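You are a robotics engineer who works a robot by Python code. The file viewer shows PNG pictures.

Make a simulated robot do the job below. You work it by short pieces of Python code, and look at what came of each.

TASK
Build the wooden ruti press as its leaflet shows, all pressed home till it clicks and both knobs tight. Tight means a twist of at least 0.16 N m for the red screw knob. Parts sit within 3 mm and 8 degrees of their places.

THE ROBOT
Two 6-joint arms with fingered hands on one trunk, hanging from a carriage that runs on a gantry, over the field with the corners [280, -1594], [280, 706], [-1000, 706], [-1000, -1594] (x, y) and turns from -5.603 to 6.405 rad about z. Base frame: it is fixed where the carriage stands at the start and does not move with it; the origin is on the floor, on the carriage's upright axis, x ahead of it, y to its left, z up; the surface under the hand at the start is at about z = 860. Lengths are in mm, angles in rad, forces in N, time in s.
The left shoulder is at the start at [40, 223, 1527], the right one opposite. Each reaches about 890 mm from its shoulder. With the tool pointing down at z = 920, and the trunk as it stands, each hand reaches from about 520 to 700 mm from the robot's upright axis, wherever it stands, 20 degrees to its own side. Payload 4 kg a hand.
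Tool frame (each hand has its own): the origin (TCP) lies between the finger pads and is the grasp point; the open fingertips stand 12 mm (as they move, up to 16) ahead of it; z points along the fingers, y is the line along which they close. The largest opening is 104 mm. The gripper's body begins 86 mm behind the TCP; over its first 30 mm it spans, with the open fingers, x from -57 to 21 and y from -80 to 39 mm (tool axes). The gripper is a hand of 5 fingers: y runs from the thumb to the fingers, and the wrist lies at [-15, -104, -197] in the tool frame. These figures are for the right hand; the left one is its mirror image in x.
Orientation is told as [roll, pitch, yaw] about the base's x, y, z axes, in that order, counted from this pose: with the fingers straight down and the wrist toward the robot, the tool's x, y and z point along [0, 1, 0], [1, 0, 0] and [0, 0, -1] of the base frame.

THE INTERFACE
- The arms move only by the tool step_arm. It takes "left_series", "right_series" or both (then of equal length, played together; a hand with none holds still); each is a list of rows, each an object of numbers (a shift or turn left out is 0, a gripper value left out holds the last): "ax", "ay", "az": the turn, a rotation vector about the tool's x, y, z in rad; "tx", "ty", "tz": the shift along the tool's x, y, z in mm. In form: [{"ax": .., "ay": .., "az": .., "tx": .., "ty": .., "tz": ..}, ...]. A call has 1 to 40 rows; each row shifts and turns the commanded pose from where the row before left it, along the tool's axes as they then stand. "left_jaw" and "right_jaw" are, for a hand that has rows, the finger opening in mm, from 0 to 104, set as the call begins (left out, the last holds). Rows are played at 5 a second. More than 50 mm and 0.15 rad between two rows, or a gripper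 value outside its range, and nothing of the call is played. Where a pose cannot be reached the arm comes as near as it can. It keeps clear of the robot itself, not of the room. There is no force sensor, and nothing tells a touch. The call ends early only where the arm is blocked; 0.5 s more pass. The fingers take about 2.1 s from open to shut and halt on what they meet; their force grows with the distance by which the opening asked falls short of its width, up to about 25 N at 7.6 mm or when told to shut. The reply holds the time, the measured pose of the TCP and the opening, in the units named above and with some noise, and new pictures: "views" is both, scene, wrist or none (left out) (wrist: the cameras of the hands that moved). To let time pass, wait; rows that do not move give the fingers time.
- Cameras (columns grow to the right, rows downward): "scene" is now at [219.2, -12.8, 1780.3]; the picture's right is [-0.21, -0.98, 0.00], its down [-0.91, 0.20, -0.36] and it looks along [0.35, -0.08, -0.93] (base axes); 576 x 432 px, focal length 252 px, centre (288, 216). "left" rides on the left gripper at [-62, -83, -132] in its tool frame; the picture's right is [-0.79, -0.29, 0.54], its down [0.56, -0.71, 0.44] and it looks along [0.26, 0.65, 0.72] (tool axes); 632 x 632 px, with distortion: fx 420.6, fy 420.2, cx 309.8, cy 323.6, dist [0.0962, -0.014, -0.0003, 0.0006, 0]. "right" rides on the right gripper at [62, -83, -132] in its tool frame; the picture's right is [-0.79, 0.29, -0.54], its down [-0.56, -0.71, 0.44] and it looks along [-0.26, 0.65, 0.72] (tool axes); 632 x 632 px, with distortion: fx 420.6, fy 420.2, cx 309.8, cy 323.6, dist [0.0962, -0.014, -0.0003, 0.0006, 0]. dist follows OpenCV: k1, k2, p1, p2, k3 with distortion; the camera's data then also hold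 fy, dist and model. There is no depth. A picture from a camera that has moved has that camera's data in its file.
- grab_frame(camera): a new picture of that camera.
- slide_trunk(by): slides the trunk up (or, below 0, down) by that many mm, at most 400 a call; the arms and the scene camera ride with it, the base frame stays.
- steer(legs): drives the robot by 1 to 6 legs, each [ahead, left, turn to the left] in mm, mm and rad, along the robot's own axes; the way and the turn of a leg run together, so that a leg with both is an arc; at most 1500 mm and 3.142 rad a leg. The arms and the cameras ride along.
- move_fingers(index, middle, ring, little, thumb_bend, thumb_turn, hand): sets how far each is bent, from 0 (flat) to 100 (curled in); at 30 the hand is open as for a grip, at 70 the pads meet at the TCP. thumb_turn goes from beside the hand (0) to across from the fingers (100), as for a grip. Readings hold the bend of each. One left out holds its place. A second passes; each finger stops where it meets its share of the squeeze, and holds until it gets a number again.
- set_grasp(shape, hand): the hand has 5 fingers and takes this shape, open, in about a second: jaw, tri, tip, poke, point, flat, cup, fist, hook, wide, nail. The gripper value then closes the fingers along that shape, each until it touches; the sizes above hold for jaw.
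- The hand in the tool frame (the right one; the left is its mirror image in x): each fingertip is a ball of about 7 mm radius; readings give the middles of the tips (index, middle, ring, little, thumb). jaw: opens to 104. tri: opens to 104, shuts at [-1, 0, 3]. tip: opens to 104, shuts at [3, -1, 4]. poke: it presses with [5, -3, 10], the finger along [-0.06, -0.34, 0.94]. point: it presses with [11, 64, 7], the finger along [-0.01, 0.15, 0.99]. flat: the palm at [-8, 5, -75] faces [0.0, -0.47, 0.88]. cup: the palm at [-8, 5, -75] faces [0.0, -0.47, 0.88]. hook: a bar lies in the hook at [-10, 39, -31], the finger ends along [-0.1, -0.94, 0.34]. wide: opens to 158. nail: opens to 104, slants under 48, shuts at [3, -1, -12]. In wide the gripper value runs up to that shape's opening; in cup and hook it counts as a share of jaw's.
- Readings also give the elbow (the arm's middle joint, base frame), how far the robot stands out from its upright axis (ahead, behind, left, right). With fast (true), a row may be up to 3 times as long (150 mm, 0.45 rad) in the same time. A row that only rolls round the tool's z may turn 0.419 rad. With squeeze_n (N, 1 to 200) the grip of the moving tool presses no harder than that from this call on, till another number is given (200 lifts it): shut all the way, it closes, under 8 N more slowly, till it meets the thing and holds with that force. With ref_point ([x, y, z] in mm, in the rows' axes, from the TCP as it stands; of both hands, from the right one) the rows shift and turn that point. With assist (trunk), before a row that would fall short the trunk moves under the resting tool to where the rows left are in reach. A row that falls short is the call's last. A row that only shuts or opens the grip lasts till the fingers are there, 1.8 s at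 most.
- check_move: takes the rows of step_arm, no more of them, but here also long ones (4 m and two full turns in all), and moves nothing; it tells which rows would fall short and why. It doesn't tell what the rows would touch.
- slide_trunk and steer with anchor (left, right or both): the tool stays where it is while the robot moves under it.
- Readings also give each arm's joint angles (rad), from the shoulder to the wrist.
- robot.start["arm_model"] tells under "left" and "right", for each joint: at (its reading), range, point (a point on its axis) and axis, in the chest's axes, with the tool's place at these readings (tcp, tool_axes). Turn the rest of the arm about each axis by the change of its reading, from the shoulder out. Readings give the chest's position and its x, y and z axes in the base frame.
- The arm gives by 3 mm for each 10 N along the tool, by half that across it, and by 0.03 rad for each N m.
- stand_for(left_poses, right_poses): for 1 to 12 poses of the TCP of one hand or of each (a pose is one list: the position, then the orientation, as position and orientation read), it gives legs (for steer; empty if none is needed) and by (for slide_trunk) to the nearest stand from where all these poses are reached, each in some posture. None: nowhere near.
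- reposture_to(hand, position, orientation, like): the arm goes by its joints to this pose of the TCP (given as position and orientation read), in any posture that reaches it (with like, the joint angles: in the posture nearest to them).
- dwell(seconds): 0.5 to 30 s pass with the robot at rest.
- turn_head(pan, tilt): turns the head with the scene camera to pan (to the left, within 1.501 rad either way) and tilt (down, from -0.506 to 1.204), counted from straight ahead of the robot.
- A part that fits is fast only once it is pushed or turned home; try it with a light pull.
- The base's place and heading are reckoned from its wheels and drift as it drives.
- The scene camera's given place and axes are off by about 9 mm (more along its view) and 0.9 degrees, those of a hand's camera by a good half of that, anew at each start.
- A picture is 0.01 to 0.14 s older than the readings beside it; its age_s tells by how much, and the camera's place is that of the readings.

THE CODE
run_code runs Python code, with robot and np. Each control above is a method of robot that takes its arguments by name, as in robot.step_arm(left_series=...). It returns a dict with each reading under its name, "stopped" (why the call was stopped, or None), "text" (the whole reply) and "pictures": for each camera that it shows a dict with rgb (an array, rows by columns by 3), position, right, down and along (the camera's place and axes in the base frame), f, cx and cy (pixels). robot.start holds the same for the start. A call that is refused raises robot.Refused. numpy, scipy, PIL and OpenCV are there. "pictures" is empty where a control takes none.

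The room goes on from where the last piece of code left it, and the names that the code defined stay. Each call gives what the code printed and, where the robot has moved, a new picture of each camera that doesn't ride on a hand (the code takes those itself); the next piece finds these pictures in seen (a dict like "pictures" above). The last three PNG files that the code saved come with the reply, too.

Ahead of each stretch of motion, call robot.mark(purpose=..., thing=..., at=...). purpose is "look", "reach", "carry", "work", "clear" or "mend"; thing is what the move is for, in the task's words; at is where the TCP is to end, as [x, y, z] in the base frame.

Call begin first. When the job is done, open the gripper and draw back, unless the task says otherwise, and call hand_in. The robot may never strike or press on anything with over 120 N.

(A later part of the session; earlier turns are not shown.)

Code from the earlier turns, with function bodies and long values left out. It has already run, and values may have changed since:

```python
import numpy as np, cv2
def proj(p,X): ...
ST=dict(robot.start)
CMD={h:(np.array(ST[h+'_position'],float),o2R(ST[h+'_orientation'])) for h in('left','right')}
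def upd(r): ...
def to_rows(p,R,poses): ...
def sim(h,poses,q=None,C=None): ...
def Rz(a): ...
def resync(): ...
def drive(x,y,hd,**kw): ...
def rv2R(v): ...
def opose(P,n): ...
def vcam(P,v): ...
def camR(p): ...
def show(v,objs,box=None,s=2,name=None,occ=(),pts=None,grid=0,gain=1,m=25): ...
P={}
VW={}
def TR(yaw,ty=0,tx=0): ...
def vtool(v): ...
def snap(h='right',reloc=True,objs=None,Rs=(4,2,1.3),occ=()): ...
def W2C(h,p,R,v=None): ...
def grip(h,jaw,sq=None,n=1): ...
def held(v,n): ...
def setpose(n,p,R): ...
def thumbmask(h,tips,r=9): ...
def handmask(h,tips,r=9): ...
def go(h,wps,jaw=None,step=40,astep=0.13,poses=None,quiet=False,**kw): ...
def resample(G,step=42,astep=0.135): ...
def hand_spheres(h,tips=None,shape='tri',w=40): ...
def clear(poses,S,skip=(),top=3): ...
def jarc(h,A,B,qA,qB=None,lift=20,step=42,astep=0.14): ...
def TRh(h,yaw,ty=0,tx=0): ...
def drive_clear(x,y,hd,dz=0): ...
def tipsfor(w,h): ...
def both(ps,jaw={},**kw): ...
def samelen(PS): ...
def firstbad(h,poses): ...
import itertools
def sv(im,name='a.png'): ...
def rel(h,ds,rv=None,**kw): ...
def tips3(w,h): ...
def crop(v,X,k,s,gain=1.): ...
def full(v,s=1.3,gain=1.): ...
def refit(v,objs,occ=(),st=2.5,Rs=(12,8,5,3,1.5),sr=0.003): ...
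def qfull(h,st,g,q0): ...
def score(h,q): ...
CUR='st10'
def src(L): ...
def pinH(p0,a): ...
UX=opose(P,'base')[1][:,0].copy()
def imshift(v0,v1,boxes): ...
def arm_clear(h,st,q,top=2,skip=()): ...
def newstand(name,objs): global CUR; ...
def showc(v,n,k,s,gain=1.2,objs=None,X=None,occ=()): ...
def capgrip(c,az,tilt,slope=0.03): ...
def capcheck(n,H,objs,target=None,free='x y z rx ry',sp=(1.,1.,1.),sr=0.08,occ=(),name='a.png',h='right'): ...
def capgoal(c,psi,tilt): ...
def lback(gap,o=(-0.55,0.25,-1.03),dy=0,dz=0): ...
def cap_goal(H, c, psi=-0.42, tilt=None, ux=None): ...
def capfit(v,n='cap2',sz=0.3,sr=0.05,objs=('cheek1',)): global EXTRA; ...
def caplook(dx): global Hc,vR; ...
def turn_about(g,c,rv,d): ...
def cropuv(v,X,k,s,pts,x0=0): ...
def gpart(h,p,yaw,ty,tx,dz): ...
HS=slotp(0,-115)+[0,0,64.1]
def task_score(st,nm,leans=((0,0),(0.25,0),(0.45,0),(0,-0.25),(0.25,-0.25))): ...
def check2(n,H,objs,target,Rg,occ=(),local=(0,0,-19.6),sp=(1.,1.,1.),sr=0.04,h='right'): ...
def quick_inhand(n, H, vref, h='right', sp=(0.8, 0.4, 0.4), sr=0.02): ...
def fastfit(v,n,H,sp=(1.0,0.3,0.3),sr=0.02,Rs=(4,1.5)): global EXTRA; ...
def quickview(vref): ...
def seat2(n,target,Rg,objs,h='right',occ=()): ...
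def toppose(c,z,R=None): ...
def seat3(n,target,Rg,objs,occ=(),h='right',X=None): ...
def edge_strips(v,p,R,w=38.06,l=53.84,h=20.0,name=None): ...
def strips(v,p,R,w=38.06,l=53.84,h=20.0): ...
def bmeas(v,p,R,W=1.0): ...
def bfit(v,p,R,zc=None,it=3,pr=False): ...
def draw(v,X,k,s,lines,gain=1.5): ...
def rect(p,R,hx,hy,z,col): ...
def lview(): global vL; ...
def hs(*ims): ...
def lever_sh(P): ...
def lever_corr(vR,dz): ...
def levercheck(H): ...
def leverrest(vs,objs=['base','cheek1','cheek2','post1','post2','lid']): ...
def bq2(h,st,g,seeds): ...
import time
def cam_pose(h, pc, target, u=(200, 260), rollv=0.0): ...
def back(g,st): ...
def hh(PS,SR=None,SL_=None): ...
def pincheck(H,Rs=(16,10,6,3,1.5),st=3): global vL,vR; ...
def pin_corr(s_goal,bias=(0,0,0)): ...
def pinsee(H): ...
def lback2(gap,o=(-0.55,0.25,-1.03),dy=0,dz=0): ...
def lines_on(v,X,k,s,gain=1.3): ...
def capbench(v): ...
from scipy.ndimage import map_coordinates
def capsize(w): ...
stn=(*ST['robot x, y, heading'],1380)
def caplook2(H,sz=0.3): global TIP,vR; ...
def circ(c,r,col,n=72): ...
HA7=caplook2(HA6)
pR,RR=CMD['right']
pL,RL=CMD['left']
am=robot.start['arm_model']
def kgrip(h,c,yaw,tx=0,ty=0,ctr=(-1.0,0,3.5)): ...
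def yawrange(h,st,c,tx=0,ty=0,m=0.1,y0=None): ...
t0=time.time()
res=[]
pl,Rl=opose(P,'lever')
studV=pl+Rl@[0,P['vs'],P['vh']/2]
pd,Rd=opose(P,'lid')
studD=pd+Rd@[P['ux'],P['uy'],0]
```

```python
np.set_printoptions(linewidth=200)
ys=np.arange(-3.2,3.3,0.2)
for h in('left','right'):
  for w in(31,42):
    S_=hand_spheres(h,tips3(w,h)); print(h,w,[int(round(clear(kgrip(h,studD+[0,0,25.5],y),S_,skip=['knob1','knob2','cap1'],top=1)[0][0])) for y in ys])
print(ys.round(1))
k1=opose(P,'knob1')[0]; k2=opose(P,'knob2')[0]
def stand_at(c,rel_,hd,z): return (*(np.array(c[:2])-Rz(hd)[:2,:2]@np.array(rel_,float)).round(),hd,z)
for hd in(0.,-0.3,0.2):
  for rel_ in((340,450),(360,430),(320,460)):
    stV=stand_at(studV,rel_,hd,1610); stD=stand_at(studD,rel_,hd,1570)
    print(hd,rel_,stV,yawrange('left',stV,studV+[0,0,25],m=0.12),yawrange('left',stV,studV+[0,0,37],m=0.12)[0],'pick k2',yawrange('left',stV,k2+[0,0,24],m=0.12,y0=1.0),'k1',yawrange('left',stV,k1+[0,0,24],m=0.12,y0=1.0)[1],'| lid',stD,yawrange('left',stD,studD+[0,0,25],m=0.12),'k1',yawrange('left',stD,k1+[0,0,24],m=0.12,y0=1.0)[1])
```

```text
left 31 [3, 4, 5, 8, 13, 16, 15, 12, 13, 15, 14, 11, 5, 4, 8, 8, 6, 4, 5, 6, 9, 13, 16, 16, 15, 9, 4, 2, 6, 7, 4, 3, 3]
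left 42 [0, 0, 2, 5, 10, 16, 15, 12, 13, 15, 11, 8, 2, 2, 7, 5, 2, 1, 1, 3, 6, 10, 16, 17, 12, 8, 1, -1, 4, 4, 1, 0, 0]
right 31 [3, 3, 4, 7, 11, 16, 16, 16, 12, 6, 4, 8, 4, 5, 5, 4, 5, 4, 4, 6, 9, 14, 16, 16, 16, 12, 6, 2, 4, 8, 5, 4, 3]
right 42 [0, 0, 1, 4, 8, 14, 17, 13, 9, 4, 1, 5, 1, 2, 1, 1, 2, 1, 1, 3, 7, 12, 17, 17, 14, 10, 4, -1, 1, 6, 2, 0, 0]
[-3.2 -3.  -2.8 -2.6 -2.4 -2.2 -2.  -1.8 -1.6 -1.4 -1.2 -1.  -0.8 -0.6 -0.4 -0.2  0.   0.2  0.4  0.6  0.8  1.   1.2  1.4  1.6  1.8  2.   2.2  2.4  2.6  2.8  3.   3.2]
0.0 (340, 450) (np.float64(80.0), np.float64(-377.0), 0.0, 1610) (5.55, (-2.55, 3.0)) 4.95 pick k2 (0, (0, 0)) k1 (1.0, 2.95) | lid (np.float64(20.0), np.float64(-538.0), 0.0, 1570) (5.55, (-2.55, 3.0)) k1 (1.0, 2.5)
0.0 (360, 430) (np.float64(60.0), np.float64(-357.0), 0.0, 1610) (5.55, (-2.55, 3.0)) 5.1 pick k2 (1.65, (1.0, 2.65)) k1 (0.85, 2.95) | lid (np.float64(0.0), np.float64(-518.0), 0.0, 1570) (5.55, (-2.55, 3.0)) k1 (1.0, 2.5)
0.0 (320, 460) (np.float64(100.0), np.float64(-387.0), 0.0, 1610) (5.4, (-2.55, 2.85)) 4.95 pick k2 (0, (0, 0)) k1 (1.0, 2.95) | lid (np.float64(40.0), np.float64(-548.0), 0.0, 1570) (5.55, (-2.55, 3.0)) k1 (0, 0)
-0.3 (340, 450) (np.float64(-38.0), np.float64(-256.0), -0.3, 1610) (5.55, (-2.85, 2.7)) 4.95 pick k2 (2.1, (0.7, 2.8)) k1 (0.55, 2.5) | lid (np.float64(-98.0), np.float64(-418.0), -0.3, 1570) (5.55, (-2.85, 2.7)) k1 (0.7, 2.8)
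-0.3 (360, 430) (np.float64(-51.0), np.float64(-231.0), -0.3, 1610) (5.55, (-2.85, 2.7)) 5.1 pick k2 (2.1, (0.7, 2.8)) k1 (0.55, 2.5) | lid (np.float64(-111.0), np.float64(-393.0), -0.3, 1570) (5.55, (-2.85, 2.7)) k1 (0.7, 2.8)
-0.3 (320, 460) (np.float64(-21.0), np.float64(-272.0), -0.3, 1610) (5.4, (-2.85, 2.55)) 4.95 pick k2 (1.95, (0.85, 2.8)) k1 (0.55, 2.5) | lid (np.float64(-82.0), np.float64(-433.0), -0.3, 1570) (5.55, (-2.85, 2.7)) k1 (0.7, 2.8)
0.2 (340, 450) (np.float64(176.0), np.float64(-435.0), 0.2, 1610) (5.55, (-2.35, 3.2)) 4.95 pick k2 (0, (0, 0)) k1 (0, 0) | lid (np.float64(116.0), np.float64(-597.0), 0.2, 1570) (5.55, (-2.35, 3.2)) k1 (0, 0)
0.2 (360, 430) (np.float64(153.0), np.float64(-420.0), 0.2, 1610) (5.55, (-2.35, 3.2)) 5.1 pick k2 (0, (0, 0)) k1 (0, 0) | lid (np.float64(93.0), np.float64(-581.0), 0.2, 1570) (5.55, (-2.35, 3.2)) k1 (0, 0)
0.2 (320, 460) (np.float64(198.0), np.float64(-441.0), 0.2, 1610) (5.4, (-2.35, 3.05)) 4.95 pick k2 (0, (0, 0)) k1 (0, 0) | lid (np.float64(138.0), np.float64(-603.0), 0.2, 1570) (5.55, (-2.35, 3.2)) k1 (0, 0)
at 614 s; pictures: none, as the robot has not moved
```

```python
pt,Rt=vtool('L209'); c=vcam(P,'R210')
# unroll the tool's y-z plane
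ysg=np.arange(-80,80,0.2); zsg=np.arange(-90,25,0.2)
Xg=pt+ysg[None,:,None]*Rt[:,1]+zsg[:,None,None]*Rt[:,2]+(-3)*Rt[:,0]
uv=proj(c,Xg.reshape(-1,3)); im=VW['R210']['pic']['rgb'].astype(float)
o=np.stack([map_coordinates(im[...,i],[uv[:,1],uv[:,0]],order=3) for i in range(3)],1).reshape(len(zsg),len(ysg),3); o=np.clip(255*(np.clip(o,0,255)/255)**0.7,0,255).astype(np.uint8).copy(); o2=o.copy()
for s in hand_spheres('left',VW['L209']['tips']):
    if s[4] in(0,10,4,14): cv2.circle(o2,(int((s[1]+80)*5),int((s[2]+90)*5)),int(s[3]*5),(0,255,255),1)
for y in range(-70,80,10): cv2.line(o,((y+80)*5,0),((y+80)*5,575),(255,0,255),1); cv2.putText(o,str(y),((y+80)*5+2,570),0,0.4,(255,0,0),1)
for z in range(-80,25,10): cv2.line(o,(0,(z+90)*5),(800,(z+90)*5),(255,0,255),1); cv2.putText(o,str(z),(2,(z+90)*5-2),0,0.4,(255,0,0),1)
sv(hs(o,o2)); print(VW['L209']['tips'])
sv(hs(crop('L216',k1+[0,0,20],45,9,1.1),crop('L241',studD+[0,0,6],28,14.5,1.3)),'b.png')
```

```text
[[ -8.3  22.2   4.2]
 [ 10.2  23.5   4. ]
 [ 27.4  -7.1 -54.5]
 [ 42.2  -9.5 -61.8]
 [  0.3 -24.6   3.3]]
at 614 s; pictures: a.png, b.png
```

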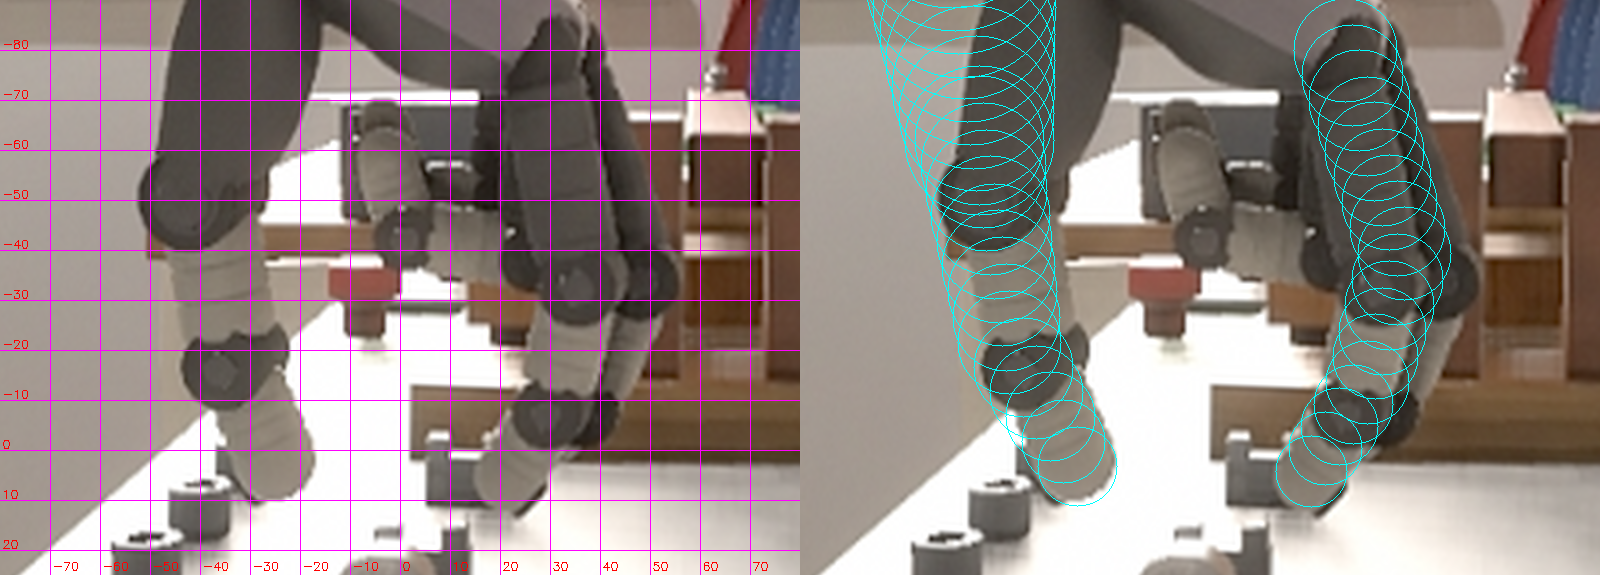

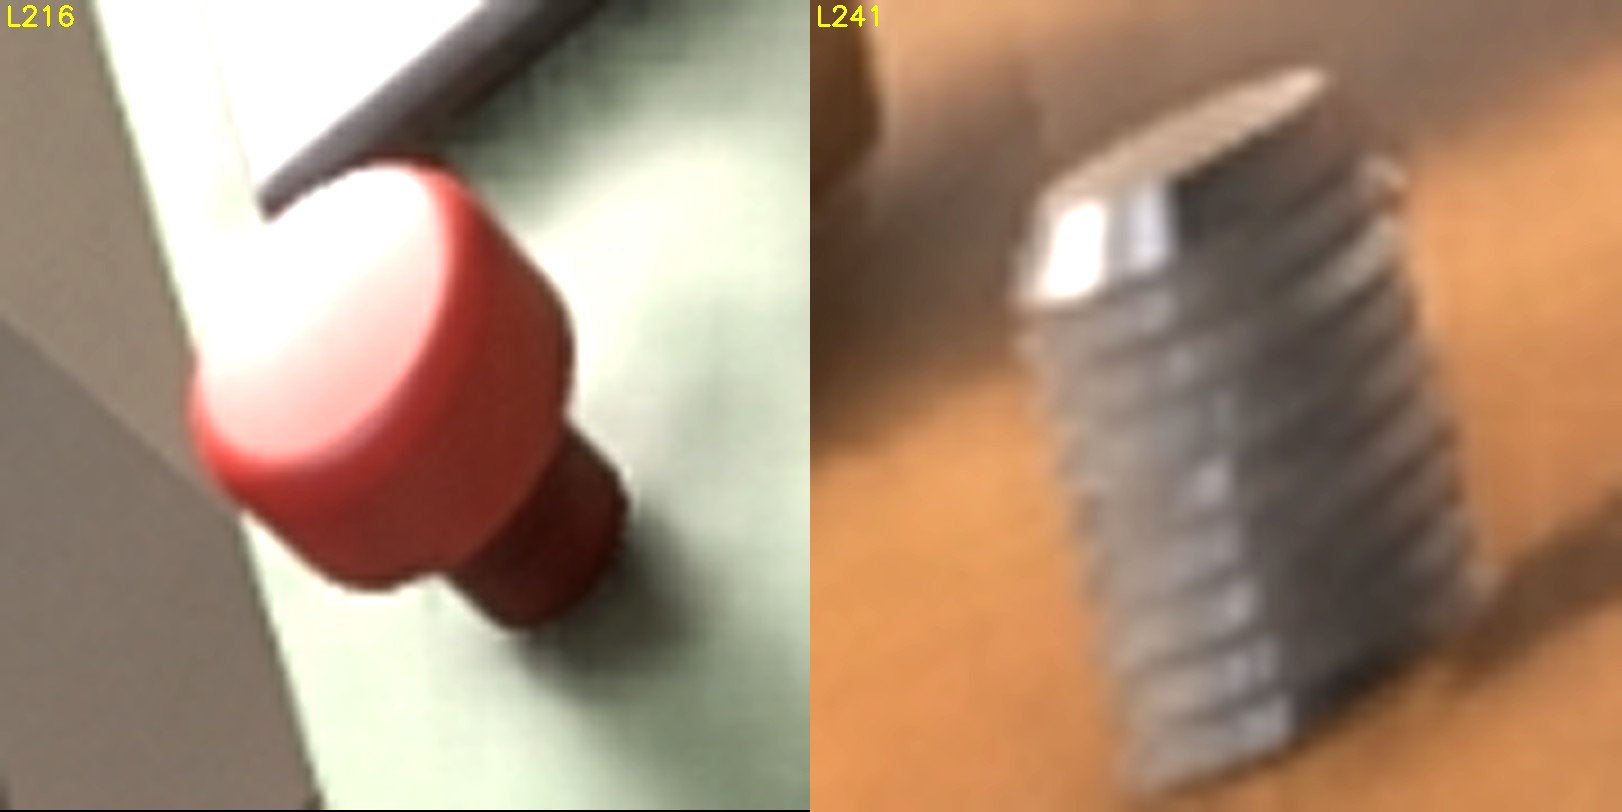

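```python
stD=(-111,-393,-0.3,1570); stV=(-51,-231,-0.3,1612); best=[]; t0=time.time()
MASKR=handmask('right',tipsfor(28,'right'))
for pc in itertools.product((150,230,310),(-600,-660,-720,-780),(1000,1060)):
    for u in((150,200),(250,150),(150,330)):
      for rl in(-0.8,-0.4,0,0.4):
        g=cam_pose('right',np.array(pc,float),studD+[0,0,15],u,rl)
        if g[0][2]<935: continue
        s,q=bq2('right',stD,g,[np.array([0.3,0.2,0,1.0,1.2,-1.3,-1.0])])
        if s>0.15: best.append((round(float(s),2),pc,u,rl,g[0].round().tolist(),q.round(2).tolist(),round(float(np.linalg.norm(pc-studD)))))
print(len(best),time.time()-t0)
for b in sorted(best,key=lambda b:b[6]+0.5*b[1][2]-200*b[0])[:8]: print(b)
```

```text
45 4.79382061958313
(0.23, (150, -660, 1000), (150, 330), -0.8, [263.0, -536.0, 1003.0], [0.23, 0.05, 0.0, 0.94, 1.65, -1.56, -2.18], 614)
(0.22, (150, -660, 1000), (150, 200), -0.8, [285.0, -563.0, 977.0], [0.13, 0.04, 0.0, 1.13, 1.52, -1.3, -2.1], 614)
(0.22, (150, -660, 1000), (150, 200), -0.4, [273.0, -562.0, 941.0], [0.26, 0.04, 0.0, 0.85, 1.48, -1.3, -1.84], 614)
(0.16, (150, -660, 1000), (250, 150), -0.8, [273.0, -564.0, 939.0], [0.14, -0.02, 0.0, 1.14, 1.2, -1.28, -1.98], 614)
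(0.19, (230, -660, 1060), (150, 200), -0.4, [338.0, -554.0, 988.0], [0.42, -0.04, 0.0, 0.85, 1.23, -1.36, -1.68], 603)
(0.19, (230, -660, 1060), (150, 330), -0.8, [326.0, -523.0, 1047.0], [0.4, -0.03, 0.0, 0.94, 1.45, -1.61, -2.02], 603)
(0.15, (230, -660, 1060), (250, 150), -0.4, [313.0, -556.0, 958.0], [0.47, -0.09, 0.0, 0.76, 0.97, -1.41, -1.64], 603)
(0.33, (150, -720, 1000), (150, 200), -0.8, [282.0, -618.0, 978.0], [0.23, 0.15, 0.0, 0.98, 1.62, -1.39, -2.16], 670)
at 614 s; pictures: none, as the robot has not moved
```

```python
x0,y0,h0=ST['robot x, y, heading']
def relpose(r,R,zc=1380): return np.array([x0,y0,zc])+Rz(h0)@np.array(r,float),Rz(h0)@R
# the right hand's rest: its camera will face the studs
best=[]
for pc in itertools.product((360,420),(-200,-260),(-300,-340)):
  for u in((150,250),(220,200),(130,380)):
    for rl in(-0.4,0,0.4):
        gr=cam_pose('right',np.array(pc,float),[360,430,-630],u,rl); g=relpose(*gr); s,q=bq2('right',stn,g,[np.array([0.25,0,0,1.4,1.3,-1.3,-0.5])])
        if s>0.15 and g[0][2]>985: best.append((round(float(s),2),pc,u,rl,g[0].round().tolist(),q.round(2).tolist(),g))
for b in sorted(best,key=lambda b:-b[1][1]-300*b[0])[:5]: print(b[:6])
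gPark=sorted(best,key=lambda b:-b[1][1]-300*b[0])[0]
p,R=CMD['right']; up=[(p+[3,0,0],R),(p+[10,0,4],R),(p+[15,-4,24],R),(p+[14,-16,52],R)]
mid,_=jarc('right',up[-1],gPark[6],sim('right',up)['q'],np.array(gPark[5]),lift=15,astep=0.14); psR=up+mid
gl=relpose((420,330,-385),TR(0.6)); ql0=qfull('left',stn,gl,np.array([0.2,0.4,0,1.8,0.3,-1.4,0.3])); print(gl[0].round(),ql0.round(2))
psL,_=jarc('left',CMD['left'],gl,np.array(ST['left_joint angles']),ql0,lift=25,astep=0.145)
n=max(len(psL),len(psR)); print(len(psL),len(psR))
PS=samelen({'right':psR,'left':psL}); print(sim('right',PS['right']),sim('left',PS['left']))
t=robot.check_move(right_series=to_rows(*CMD['right'],PS['right']),left_series=to_rows(*CMD['left'],PS['left']))['text']; print(t[:100])
print(clear(resample(PS['right'][1:],6,0.04),hand_spheres('right',tipsfor(26,'right')),top=4),clear(resample(PS['left'],8,0.04),hand_spheres('left',tips3(30,'left'))),min(hh(PS)))
```

```text
(0.32, (360, -200, -300), (130, 380), 0, [298.0, -253.0, 995.0], [0.09, 0.14, 0.0, 1.87, 1.39, -1.52, -0.6])
(0.52, (360, -260, -300), (130, 380), 0, [344.0, -287.0, 1000.0], [0.09, 0.34, 0.0, 1.82, 1.63, -1.44, -0.65])
(0.29, (360, -200, -300), (130, 380), -0.4, [289.0, -245.0, 1018.0], [0.13, 0.11, 0.0, 1.91, 1.43, -1.61, -0.91])
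(0.29, (360, -200, -340), (130, 380), -0.4, [286.0, -244.0, 986.0], [0.12, 0.11, 0.0, 1.79, 1.47, -1.57, -1.04])
(0.49, (360, -260, -300), (130, 380), -0.4, [336.0, -279.0, 1024.0], [0.13, 0.33, 0.0, 1.86, 1.67, -1.52, -0.96])
[-30. -23. 995.] [-0.05 -0.    0.    2.18 -0.35 -1.58  0.5 ]
17 13
{'margin': np.float64(0.22), 'err': np.float64(0.1), 'jump': np.float64(0.16), 'q': array([ 0.1 ,  0.13,  0.  ,  1.86,  1.38, -1.52, -0.6 ])} {'margin': np.float64(0.16), 'err': np.float64(0.1), 'jump': np.float64(0.29), 'q': array([-0.04,  0.  ,  0.  ,  2.17, -0.34, -1.58,  0.5 ])}
every row is in reach
left fingertips at the last pose, as now bent (base frame): [[-24.0, -16.0, 99
[(2.8, 'cap1', 10, 0), (9.0, 'pinS', 10, 0), (11.5, 'post1', 14, 0), (28.2, 'lid', 10, 0)] [(47.5, 'lid', 14, 0), (56.0, 'pinS', 10, 0), (58.6, 'base', 14, 0)] 133
at 616 s; pictures: scene
```

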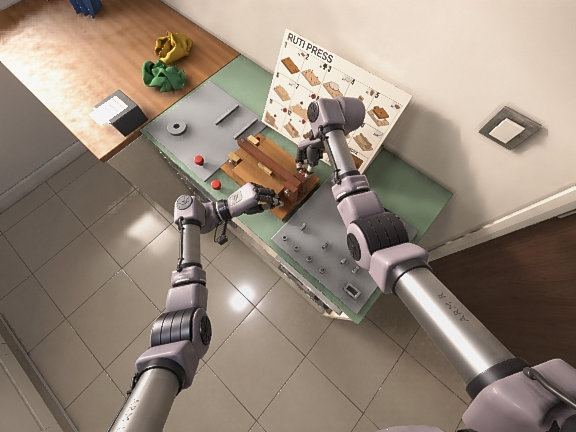

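```python
robot.mark(purpose='clear',thing='red cap',at=gPark[6][0].round().tolist())
rel('right',[(-2,0,0)],quiet=True); grip('right',26)
both(PS,jaw={'left':46})
vR=snap('right',reloc=False); sv(full(vR))
print(drive_clear(*stD[:3],dz=0))
```

```text
grip None 27.3 [[7.4, 19.1, 4.0], [-10.3, -3.8, -47.7], [0.2, -21.0, 3.1]] t 619.4
right pos [ 298.  -253.5  994.5] ori [ 0.605 -0.507  1.884] d [-0.2 -0.2 -0.5] da [-0.001 -0.004 -0.003] w 26.9 t 623.8 chest [-5.8, -554.5, 1380.4]
left pos [-30.3 -23.  994.2] ori [-0.004  0.001  1.551] d [-0.4  0.4 -0.8] da [-0.001 -0.004  0.003] w 45.9 t 623.8 chest [-5.8, -554.5, 1380.4]
R247 tool [ 298.03 -251.15  995.27] true-cmd [-0.15  2.11  0.26] [-0.0013 -0.0027 -0.0041] tips [[7.4, 19.1, 4.0], [-10.3, -3.4, -46.7], [0.2, -21.0, 3.1]]
{'left': ([(16.0, 'post2', 11, 22), (20.3, 'lever', 11, 23)], array([ 388., -200.,  994.])), 'right': ([(67.8, 'post2', 3, 0), (78.6, 'pinS', 3, 0)], array([ 274., -585.,  994.]))}
at 624 s; pictures: scene, a.png
```

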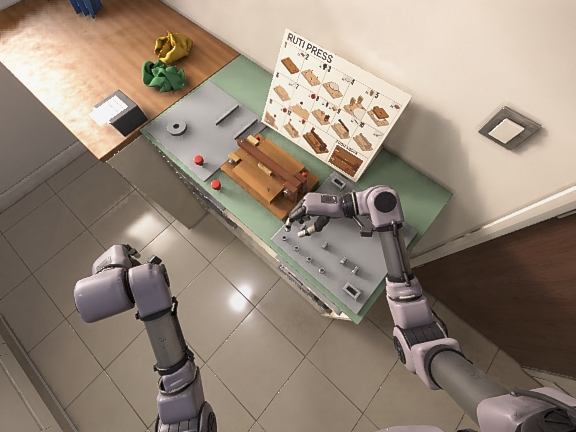

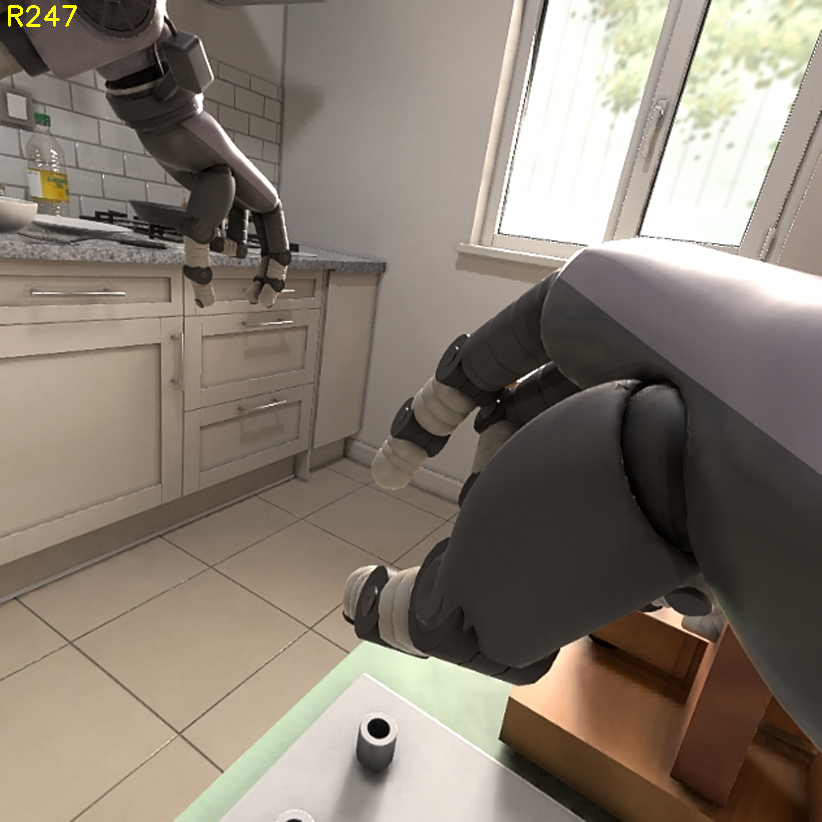

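```python
robot.mark(purpose='reach',thing='red knob for the lid',at=(k1+[0,0,28]).round().tolist())
r=upd(robot.slide_trunk(by=190)); resync(); print(r['stopped'],ST['chest position'])
dc=drive_clear(*stD[:3]); print(dc); assert min(dc[h][0][0][0] for h in dc)>60
drive(*stD[:3]); SO=['base','lid','cheek1','cheek2','knob1','knob2','sock1','sock2','sock3','sock4','post1','post2','lever']
vS=newstand('st17',SO); stn=(*ST['robot x, y, heading'],ST['chest position'][2]); print(stn)
sv(show(vS,SO,box=(40,120,320,300),s=5))
```

```text
None [-7.1, -554.8, 1571.4]
{'left': ([(205.9, 'post2', 11, 22), (207.2, 'post1', 10, 23)], array([ 388., -201., 1184.])), 'right': ([(233.2, 'post2', 3, 0), (242.5, 'lever', 3, 0)], array([ 276., -585., 1185.]))}
None [-115.3, -392.4, -0.276] [-112.7, -393.3, 1570.4]
edges {'S248': (301, 0.36)} pts 
st17.x=-1.41(0.32)  st17.y=0.24(0.35)  st17.a=0.0006(0.0020)
(-115.3, -392.4, -0.276, 1570.4)
at 630 s; pictures: scene, a.png
```

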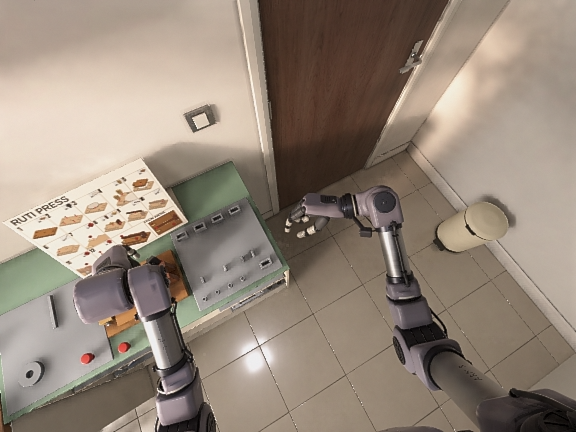

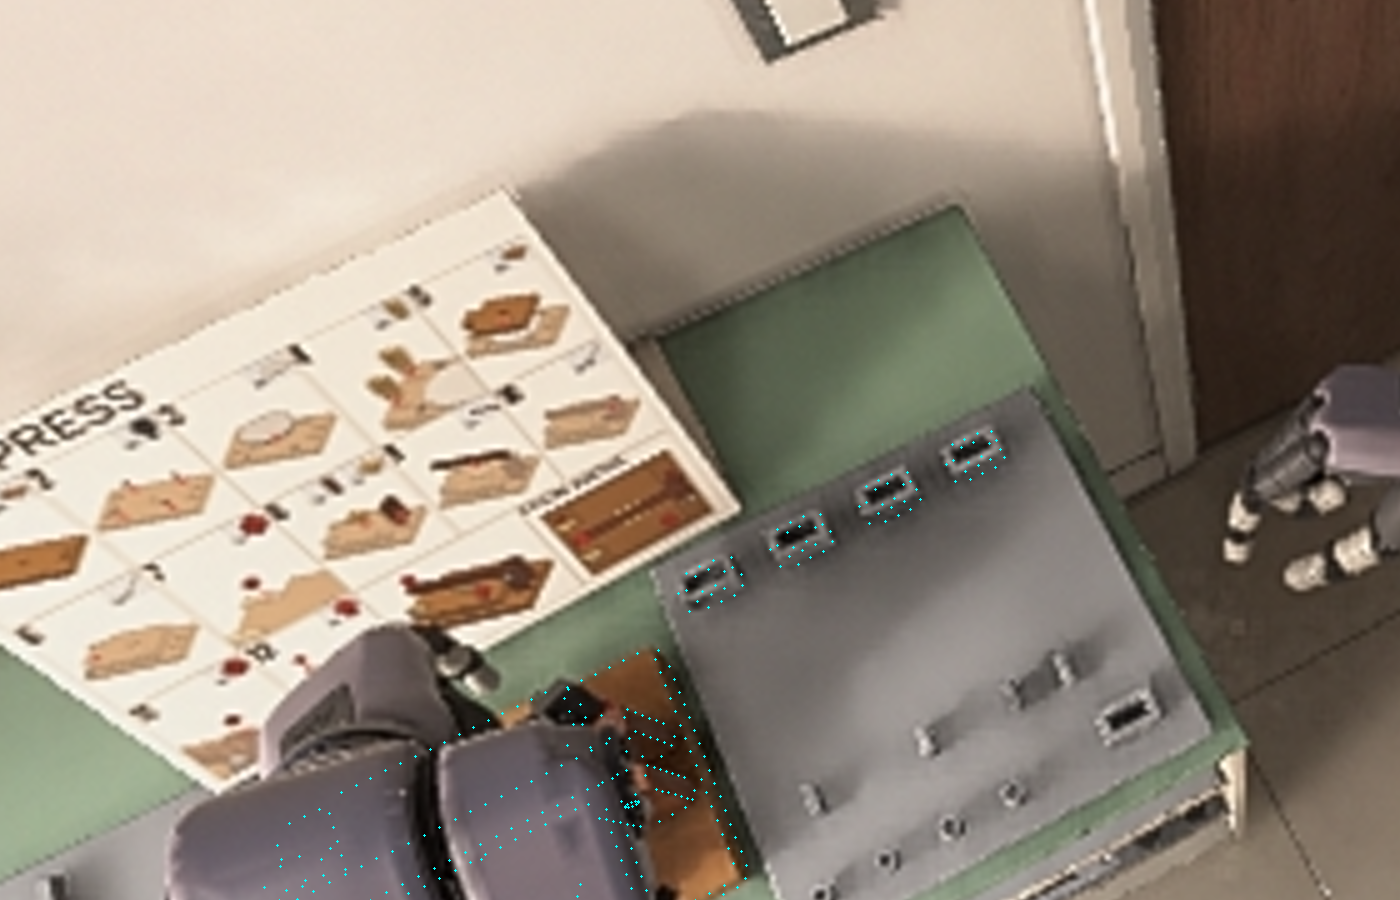

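```python
offs=np.array([P[CUR+'.x'],P[CUR+'.y'],0])
print(yawrange('left',stn,studD+[0,0,25],m=0.12),yawrange('left',stn,studD+[0,0,45],m=0.12),yawrange('left',stn,k1+[0,0,24],m=0.12,y0=1.5))
YK=2.1; gk=kgrip('left',k1+[0,0,24.5],YK); B=(gk[0]-offs+[0,0,60],gk[1]); qA=np.array(ST['left_joint angles'])
s,qB=bq2('left',stn,B,[np.array([0.3,0.9,0,1.0,0.5,-1.0,1.5])]); print(s,qB.round(2))
ps,_=jarc('left',CMD['left'],B,qA,qB,lift=15,astep=0.145); ps+=[(B[0]+[0,0,-20],B[1]),(B[0]+[0,0,-33],B[1])]
S46=hand_spheres('left',tips3(46,'left')); cl=clear(resample(ps,8,0.04),S46); fb=firstbad('left',ps); print(len(ps),sim('left',ps),fb,cl)
assert fb[0] is None and cl[0][0]>8
go('left',None,poses=ps)
vL=snap('left',reloc=False); OBK=['base','lid','cheek1','cheek2','knob2']
sv(hs(show(vL,OBK+['knob1'],s=1.3,gain=1.2),full(vL)))
```

```text
(5.55, (-2.83, 2.72)) (5.1, (-2.68, 2.42)) (2.1, (0.6, 2.7))
0.3755573687533056 [-0.11  0.42  0.    1.28 -0.03 -1.63  2.33]
15 {'margin': np.float64(0.29), 'err': np.float64(0.0), 'jump': np.float64(0.19), 'q': array([-0.06,  0.38,  0.  ,  1.12, -0.08, -1.52,  2.33])} (None, '') [(16.6, 'knob1', 10, 48), (33.2, 'lid', 4, 48), (36.0, 'base', 14, 48)]
left pos [274.   70.9 914.4] ori [0.003 0.    2.105] d [ 0.9 -0.4  0. ] da [-0.002  0.003  0.005] w 45.9 t 633.6 chest [-112.8, -393.1, 1570.4]
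L249 tool [272.22  71.65 916.18] true-cmd [-0.84  0.35  1.8 ] [ 0.001  -0.0006  0.0026] tips [[-7.5, 30.9, 3.7], [10.7, 30.1, 3.8], [0.4, -31.7, 2.5]]
at 634 s; pictures: scene, a.png
```

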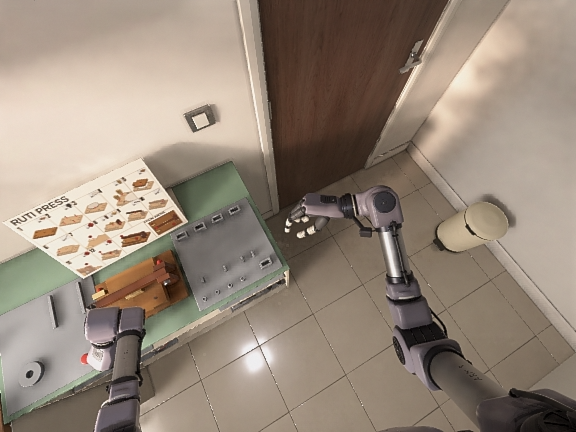

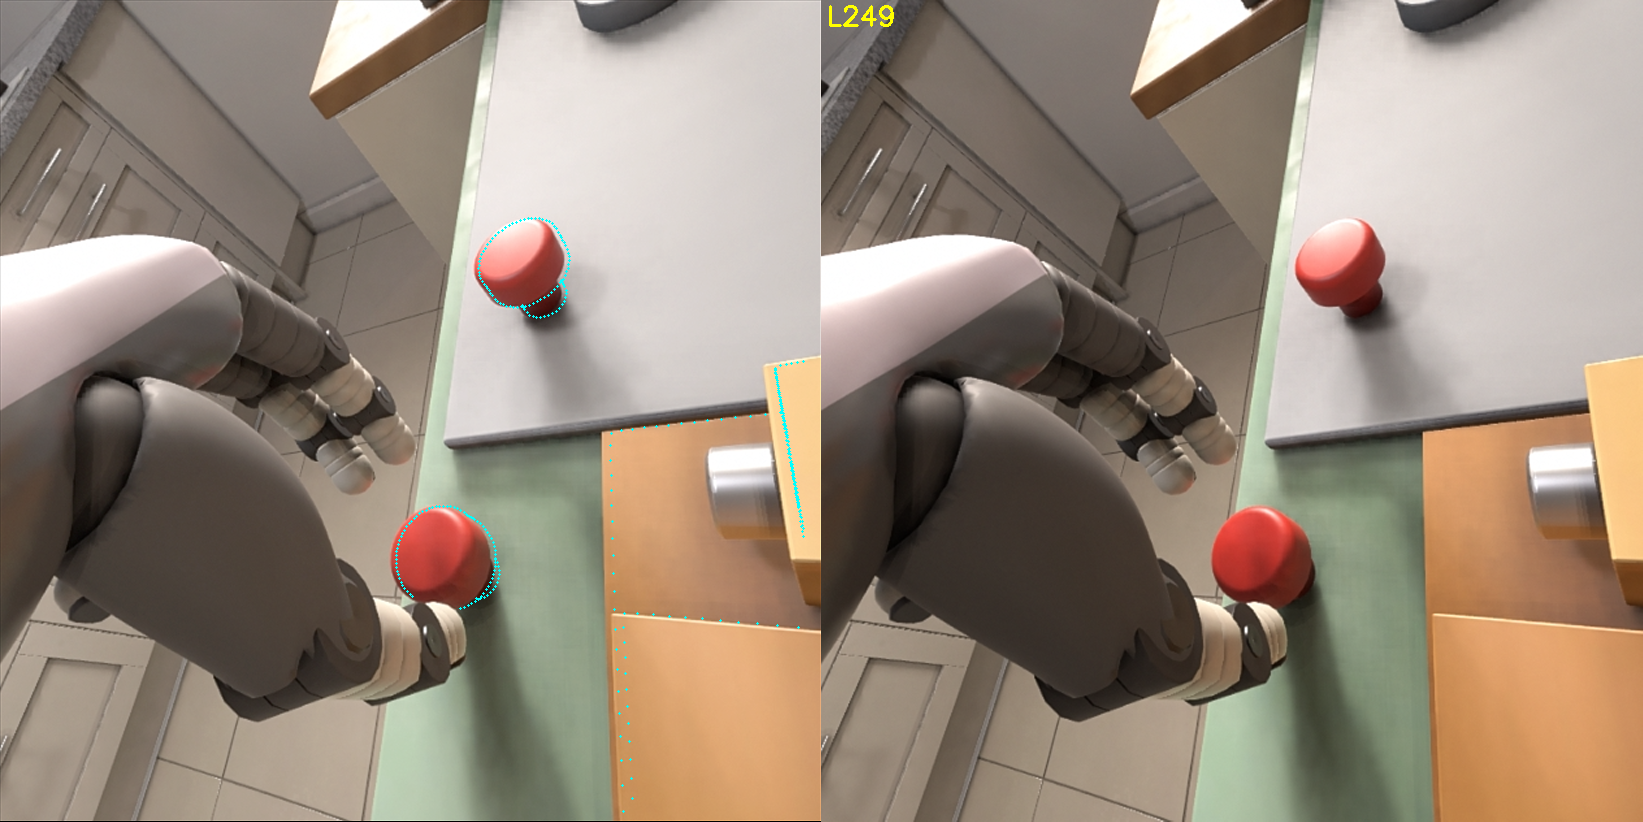

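```python
from scipy.spatial import ConvexHull
from scipy.optimize import least_squares
from matplotlib.path import Path as MPath
```

```text
Traceback (most recent call last):
  File "code411", line 3, in <module>
    from matplotlib.path import Path as MPath
ModuleNotFoundError: No module named 'matplotlib'
at 634 s; pictures: none, as the robot has not moved
```

```python
from scipy.spatial import ConvexHull
from scipy.optimize import least_squares
from scipy.ndimage import gaussian_filter1d
KS=dict(R=15.9,zt=31.8,zb=16.5,ft=2.5,fb=1.5,r=8.9,fs=0.6)
TH=np.linspace(0,2*np.pi,90,endpoint=False)
def kprof(K):
    a=np.linspace(0,np.pi/2,5)
    head=[(K['R']-K['fb']+K['fb']*np.sin(t),K['zb']+K['fb']-K['fb']*np.cos(t)) for t in a]+[(K['R']-K['ft']+K['ft']*np.cos(t),K['zt']-K['ft']+K['ft']*np.sin(t)) for t in a]
    return head,[(K['r']-K['fs'],0),(K['r'],K['fs']),(K['r'],K['zb'])]
def kpts(prof): return np.vstack([np.c_[r*np.cos(TH),r*np.sin(TH),np.full(len(TH),z)] for r,z in prof])
def khull(c,p,R,K):
    o=[]
    for prof in kprof(K):
        u=proj(c,p+kpts(prof)@R.T); o.append(u[ConvexHull(u).vertices])
    return o
def redness(v):
    if 'red' not in VW[v]:
        im=VW[v]['pic']['rgb'].astype(float); VW[v]['red']=im
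    return VW[v]['red']
def kmeas(v,p,R,K,W,mask=None):
    c=vcam(P,v); hh_,hs_=khull(c,p,R,K); im=redness(v); out=[]
    for j,(H_,other) in enumerate(((hh_,hs_),(hs_,hh_))):
        Hc_=np.vstack([H_,H_[:1]]); L=np.r_[0,np.cumsum(np.linalg.norm(np.diff(Hc_,axis=0),axis=1))]
        for s in np.arange(0,L[-1],2.0):
            f=lambda s_:np.array([np.interp(s_%L[-1],L,Hc_[:,0]),np.interp(s_%L[-1],L,Hc_[:,1])])
            q=f(s); t=f(s+1.5)-f(s-1.5); n=np.array([t[1],-t[0]])/np.linalg.norm(t)
            if n@(q-H_.mean(0))<0: n=-n
            if cv2.pointPolygonTest(other.astype(np.float32),(float(q[0]),float(q[1])),True)>-2.5: continue
            if not(6<q[0]<625 and 6<q[1]<625): continue
            if mask is not None and mask[int(q[1]),int(q[0])]: continue
            ts=np.arange(-W-2,W+2.01,0.25); X_=q+ts[:,None]*n
            pr=np.stack([map_coordinates(im[...,i],[X_[:,1],X_[:,0]],order=1) for i in range(3)],1)
            red=(pr[:,0]-pr[:,1])/(pr[:,0]+pr[:,1]+20); g=np.linalg.norm(gaussian_filter1d(pr,2,axis=0,order=1),axis=1)*4; gr=-gaussian_filter1d(red,3,order=1)*4
            m=np.abs(ts)<=W; i=np.where(m)[0][np.argmax(gr[m])]
            if gr[i]<0.025: continue
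            m2=np.abs(ts-ts[i])<=1.25; i2=np.where(m2)[0][np.argmax(g[m2])]
            out.append((j,q+ts[i2]*n,n))
    return out
def kres(v,p,R,K,ms):
    c=vcam(P,v); us=[proj(c,p+kpts(prof)@R.T) for prof in kprof(K)]
    return np.array([(us[j]@n).max()-q@n for j,q,n in ms])
def fingermask(v):
    h=VW[v]['cam']; m=thumbmask(h,VW[v]['tips']); return m
def kshow(v,p,R,K=None,k=60,s=6.7,ms=(),gain=1.2):
    X_=p+R[:,2]*16; o=crop(v,X_,k,s,gain); c=vcam(P,v); u=proj(c,[X_])[0]; x,y=int(u[0]),int(u[1]); T=lambda q:(int(round((q[0]-x+k+0.5)*s-0.5)),int(round((q[1]-y+k+0.5)*s-0.5)))
    for H_ in khull(c,p,R,K or KS):
        for q in H_[::1]: cv2.circle(o,T(q),1,(0,255,255),-1)
    for j,q,n in ms: cv2.circle(o,T(q),1,(0,255,0),-1)
    return o
refit(vL,['base','cheek2','knob1','knob2','lid'],st=2.5,Rs=(10,6,4,2.5,1.3))
obs=[('L216','knob1'),('L216','knob2'),('L218','knob1'),('L220','knob1'),('L222','knob2'),(vL,'knob1'),(vL,'knob2'),('R238','knob1'),('L157','knob1'),('L155','knob1')]
I3=np.eye(3); keys=list(KS); x=np.r_[[KS[k] for k in keys],np.zeros(2*len(obs))]
def unp(x,i):
    v,n=obs[i]; c=vcam(P,v); return opose(P,n)[0]+camR(c)[:,:2]@x[7+2*i:9+2*i]
for W in(4,2.5,1.5):
    K=dict(zip(keys,x[:7])); MS=[kmeas(v,unp(x,i),I3,K,W,fingermask(v)) for i,(v,n) in enumerate(obs)]
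    f=lambda x:np.r_[np.concatenate([kres(v,unp(x,i),I3,dict(zip(keys,x[:7])),MS[i]) for i,(v,n) in enumerate(obs)]),x[7:]/1.0]
    x=least_squares(f,x,loss='soft_l1',f_scale=0.4).x
K=dict(zip(keys,x[:7])); print({k:round(float(a),2) for k,a in K.items()},x[7:].round(1),[ (len(MS[i]),round(float(kres(v,unp(x,i),I3,K,MS[i]).std()),2)) for i,(v,n) in enumerate(obs)])
sv(hs(kshow(vL,unp(x,5),I3,K,ms=MS[5]),kshow('L157',unp(x,8),I3,K,k=130,s=3.1,ms=MS[8])))
```

```text
edges {'L249': (404, 0.23)} pts 
L249.t0=2.78(0.12)  L249.t1=0.76(0.12)  L249.t2=-0.84(0.16)  L249.r0=-0.0030(0.0008)  L249.r1=0.0052(0.0010)  L249.r2=0.0023(0.0004)
L249 tool [274.26  71.81 915.72] true-cmd [1.19 0.52 1.34] [-0.0021  0.0046  0.0049] tips [[-7.5, 30.9, 3.7], [10.7, 30.1, 3.8], [0.4, -31.7, 2.5]]
{'R': 15.86, 'zt': 32.67, 'zb': 18.47, 'ft': 3.97, 'fb': 0.15, 'r': 8.9, 'fs': 0.95} [ 0.2 -0.2  0.  -0.1  0.2 -0.3  0.2 -0.3  0.1  0.2 -0.  -0.1 -0.  -0.1  0.6 -0.4  0.1  0.4 -0.  -0.1] [(58, 0.23), (56, 0.18), (59, 0.23), (58, 0.36), (53, 0.17), (106, 0.36), (92, 0.2), (74, 0.73), (236, 0.44), (93, 0.25)]
at 634 s; pictures: a.png
```

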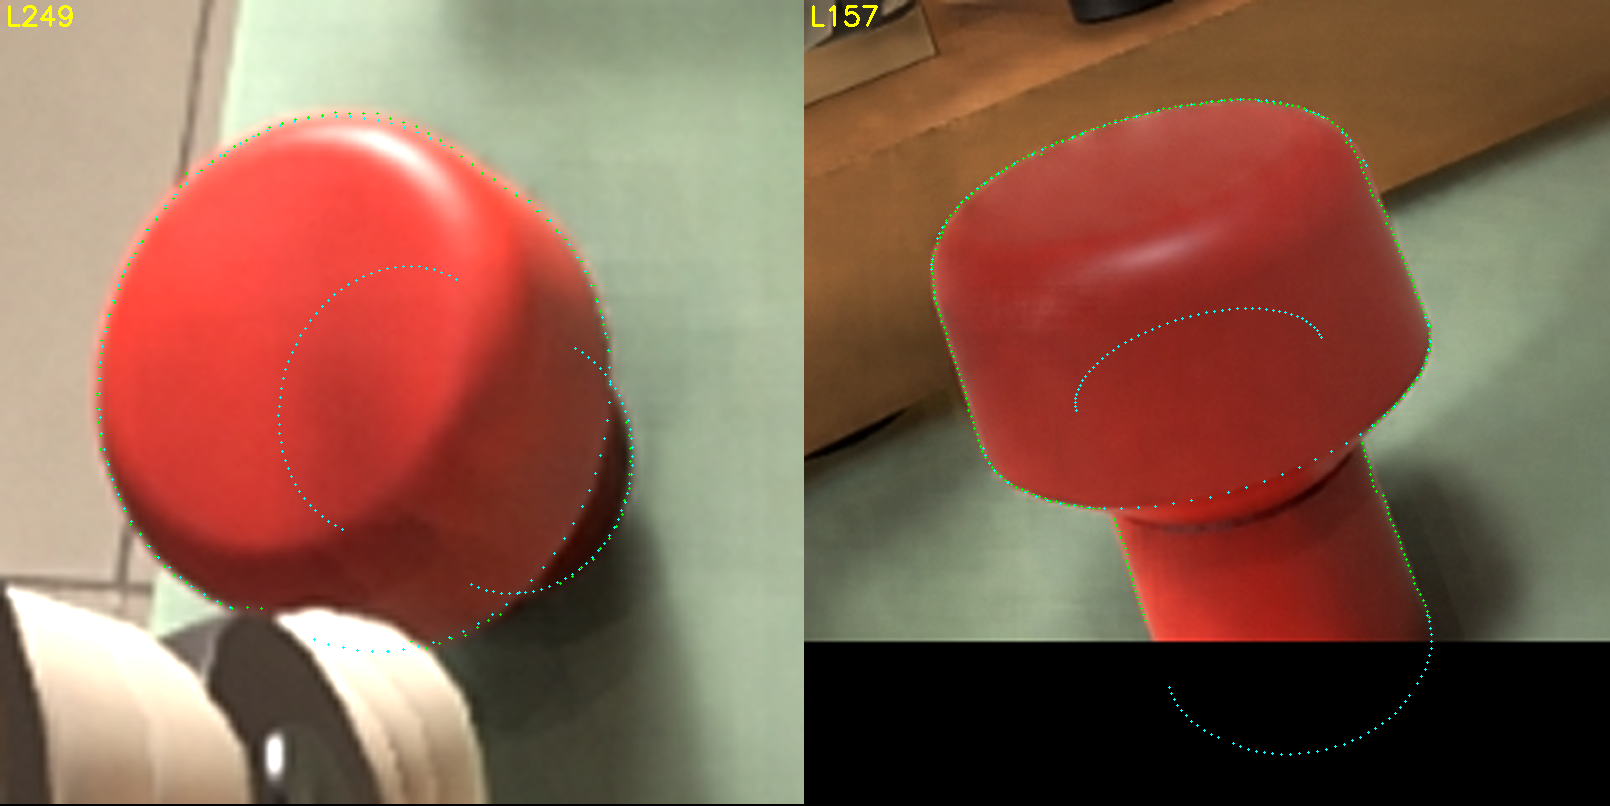

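```python
KS=dict(K)
def kfit(vs,p,R,sp=(2,2,2),sr=0.03,Ws=(4,2.5,1.5),pr=True):
    p0,R0=p.copy(),R.copy(); x=np.zeros(5); po=lambda x:(p0+x[:3],rv2R([x[3],x[4],0])@R0)
    for W in Ws:
        MS=[kmeas(v,*po(x),KS,W,fingermask(v) if VW[v]['cam']==KH else None) for v in vs]
        f=lambda x:np.r_[np.concatenate([kres(v,*po(x),KS,m) for v,m in zip(vs,MS)])/0.3*0.45,x[:3]/np.array(sp),x[3:]/sr]
        s=least_squares(f,x,loss='soft_l1',f_scale=0.8); x=s.x
    sd=np.sqrt(np.diag(np.linalg.inv(s.jac.T@s.jac)))
    if pr: print('kfit',po(x)[0].round(2),'axis',po(x)[1][:,2].round(3),'sd',sd.round(3),[(len(m),round(float(kres(v,*po(x),KS,m).std()),2)) for v,m in zip(vs,MS)])
    return (*po(x),MS)
KH='left'
kp,kR,_=kfit([vL],k1,I3,sp=(2,2,0.05),sr=0.001); setpose('knob1',kp,I3)
gk=kgrip('left',kp+[0,0,23.8],YK); C=W2C('left',*gk)
go('left',None,poses=[(C[0]+[0,0,14],C[1]),(C[0]+[0,0,4],C[1]),C],jaw=42)
grip('left',0,20)
vL=snap('left',reloc=False); refit(vL,['base','cheek2','knob2','lid'],st=2.5,Rs=(10,6,4,2.5,1.3))
kp2,kR2,MS=kfit([vL],kp,I3,sp=(2,2,0.3),sr=0.03,Ws=(7,4,2.5,1.5)); setpose('knob1',kp2,kR2); HK=held(vL,'knob1'); print(HK[0].round(2),HK[1][:,2].round(3))
sv(hs(kshow(vL,kp2,kR2,k=75,s=5.4,ms=MS[0]),show(vL,OBK,s=1.3,gain=1.2)))
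```

```text
kfit [270.74  71.09 859.39] axis [0. 0. 1.] sd [0.065 0.06  0.055 0.001 0.001] [(106, 0.37)]
left pos [270.7  70.6 884.6] ori [-0.001  0.001  2.093] d [ 0.3 -0.5 -0.8] da [-0.002  0.003 -0.002] w 41.7 t 634.7 chest [-112.8, -393.1, 1570.4]
grip None 26.9 [[-7.1, 20.0, 3.1], [9.9, 18.2, 3.6], [0.4, -18.8, 1.3]] t 636.0
L250 tool [269.04  72.34 885.74] true-cmd [-1.38  1.27  0.38] [ 0.0016  0.0055 -0.0003] tips [[-7.1, 20.0, 3.1], [9.9, 18.2, 3.6], [0.4, -18.8, 1.3]]
edges {'L250': (386, 0.31)} pts 
L250.t0=1.98(0.10)  L250.t1=-0.77(0.09)  L250.t2=-0.55(0.15)  L250.r0=0.0002(0.0009)  L250.r1=0.0026(0.0009)  L250.r2=0.0027(0.0005)
L250 tool [270.58  71.35 885.44] true-cmd [0.17 0.28 0.08] [0.0018 0.0081 0.0024] tips [[-7.1, 20.0, 3.1], [9.9, 18.2, 3.6], [0.4, -18.8, 1.3]]
kfit [270.89  71.74 859.32] axis [-0.006  0.016  1.   ] sd [0.186 0.177 0.275 0.009 0.007] [(81, 0.57)]
[-0.48  0.05 26.12] [-0.002  0.022 -1.   ]
at 636 s; pictures: scene, a.png
```

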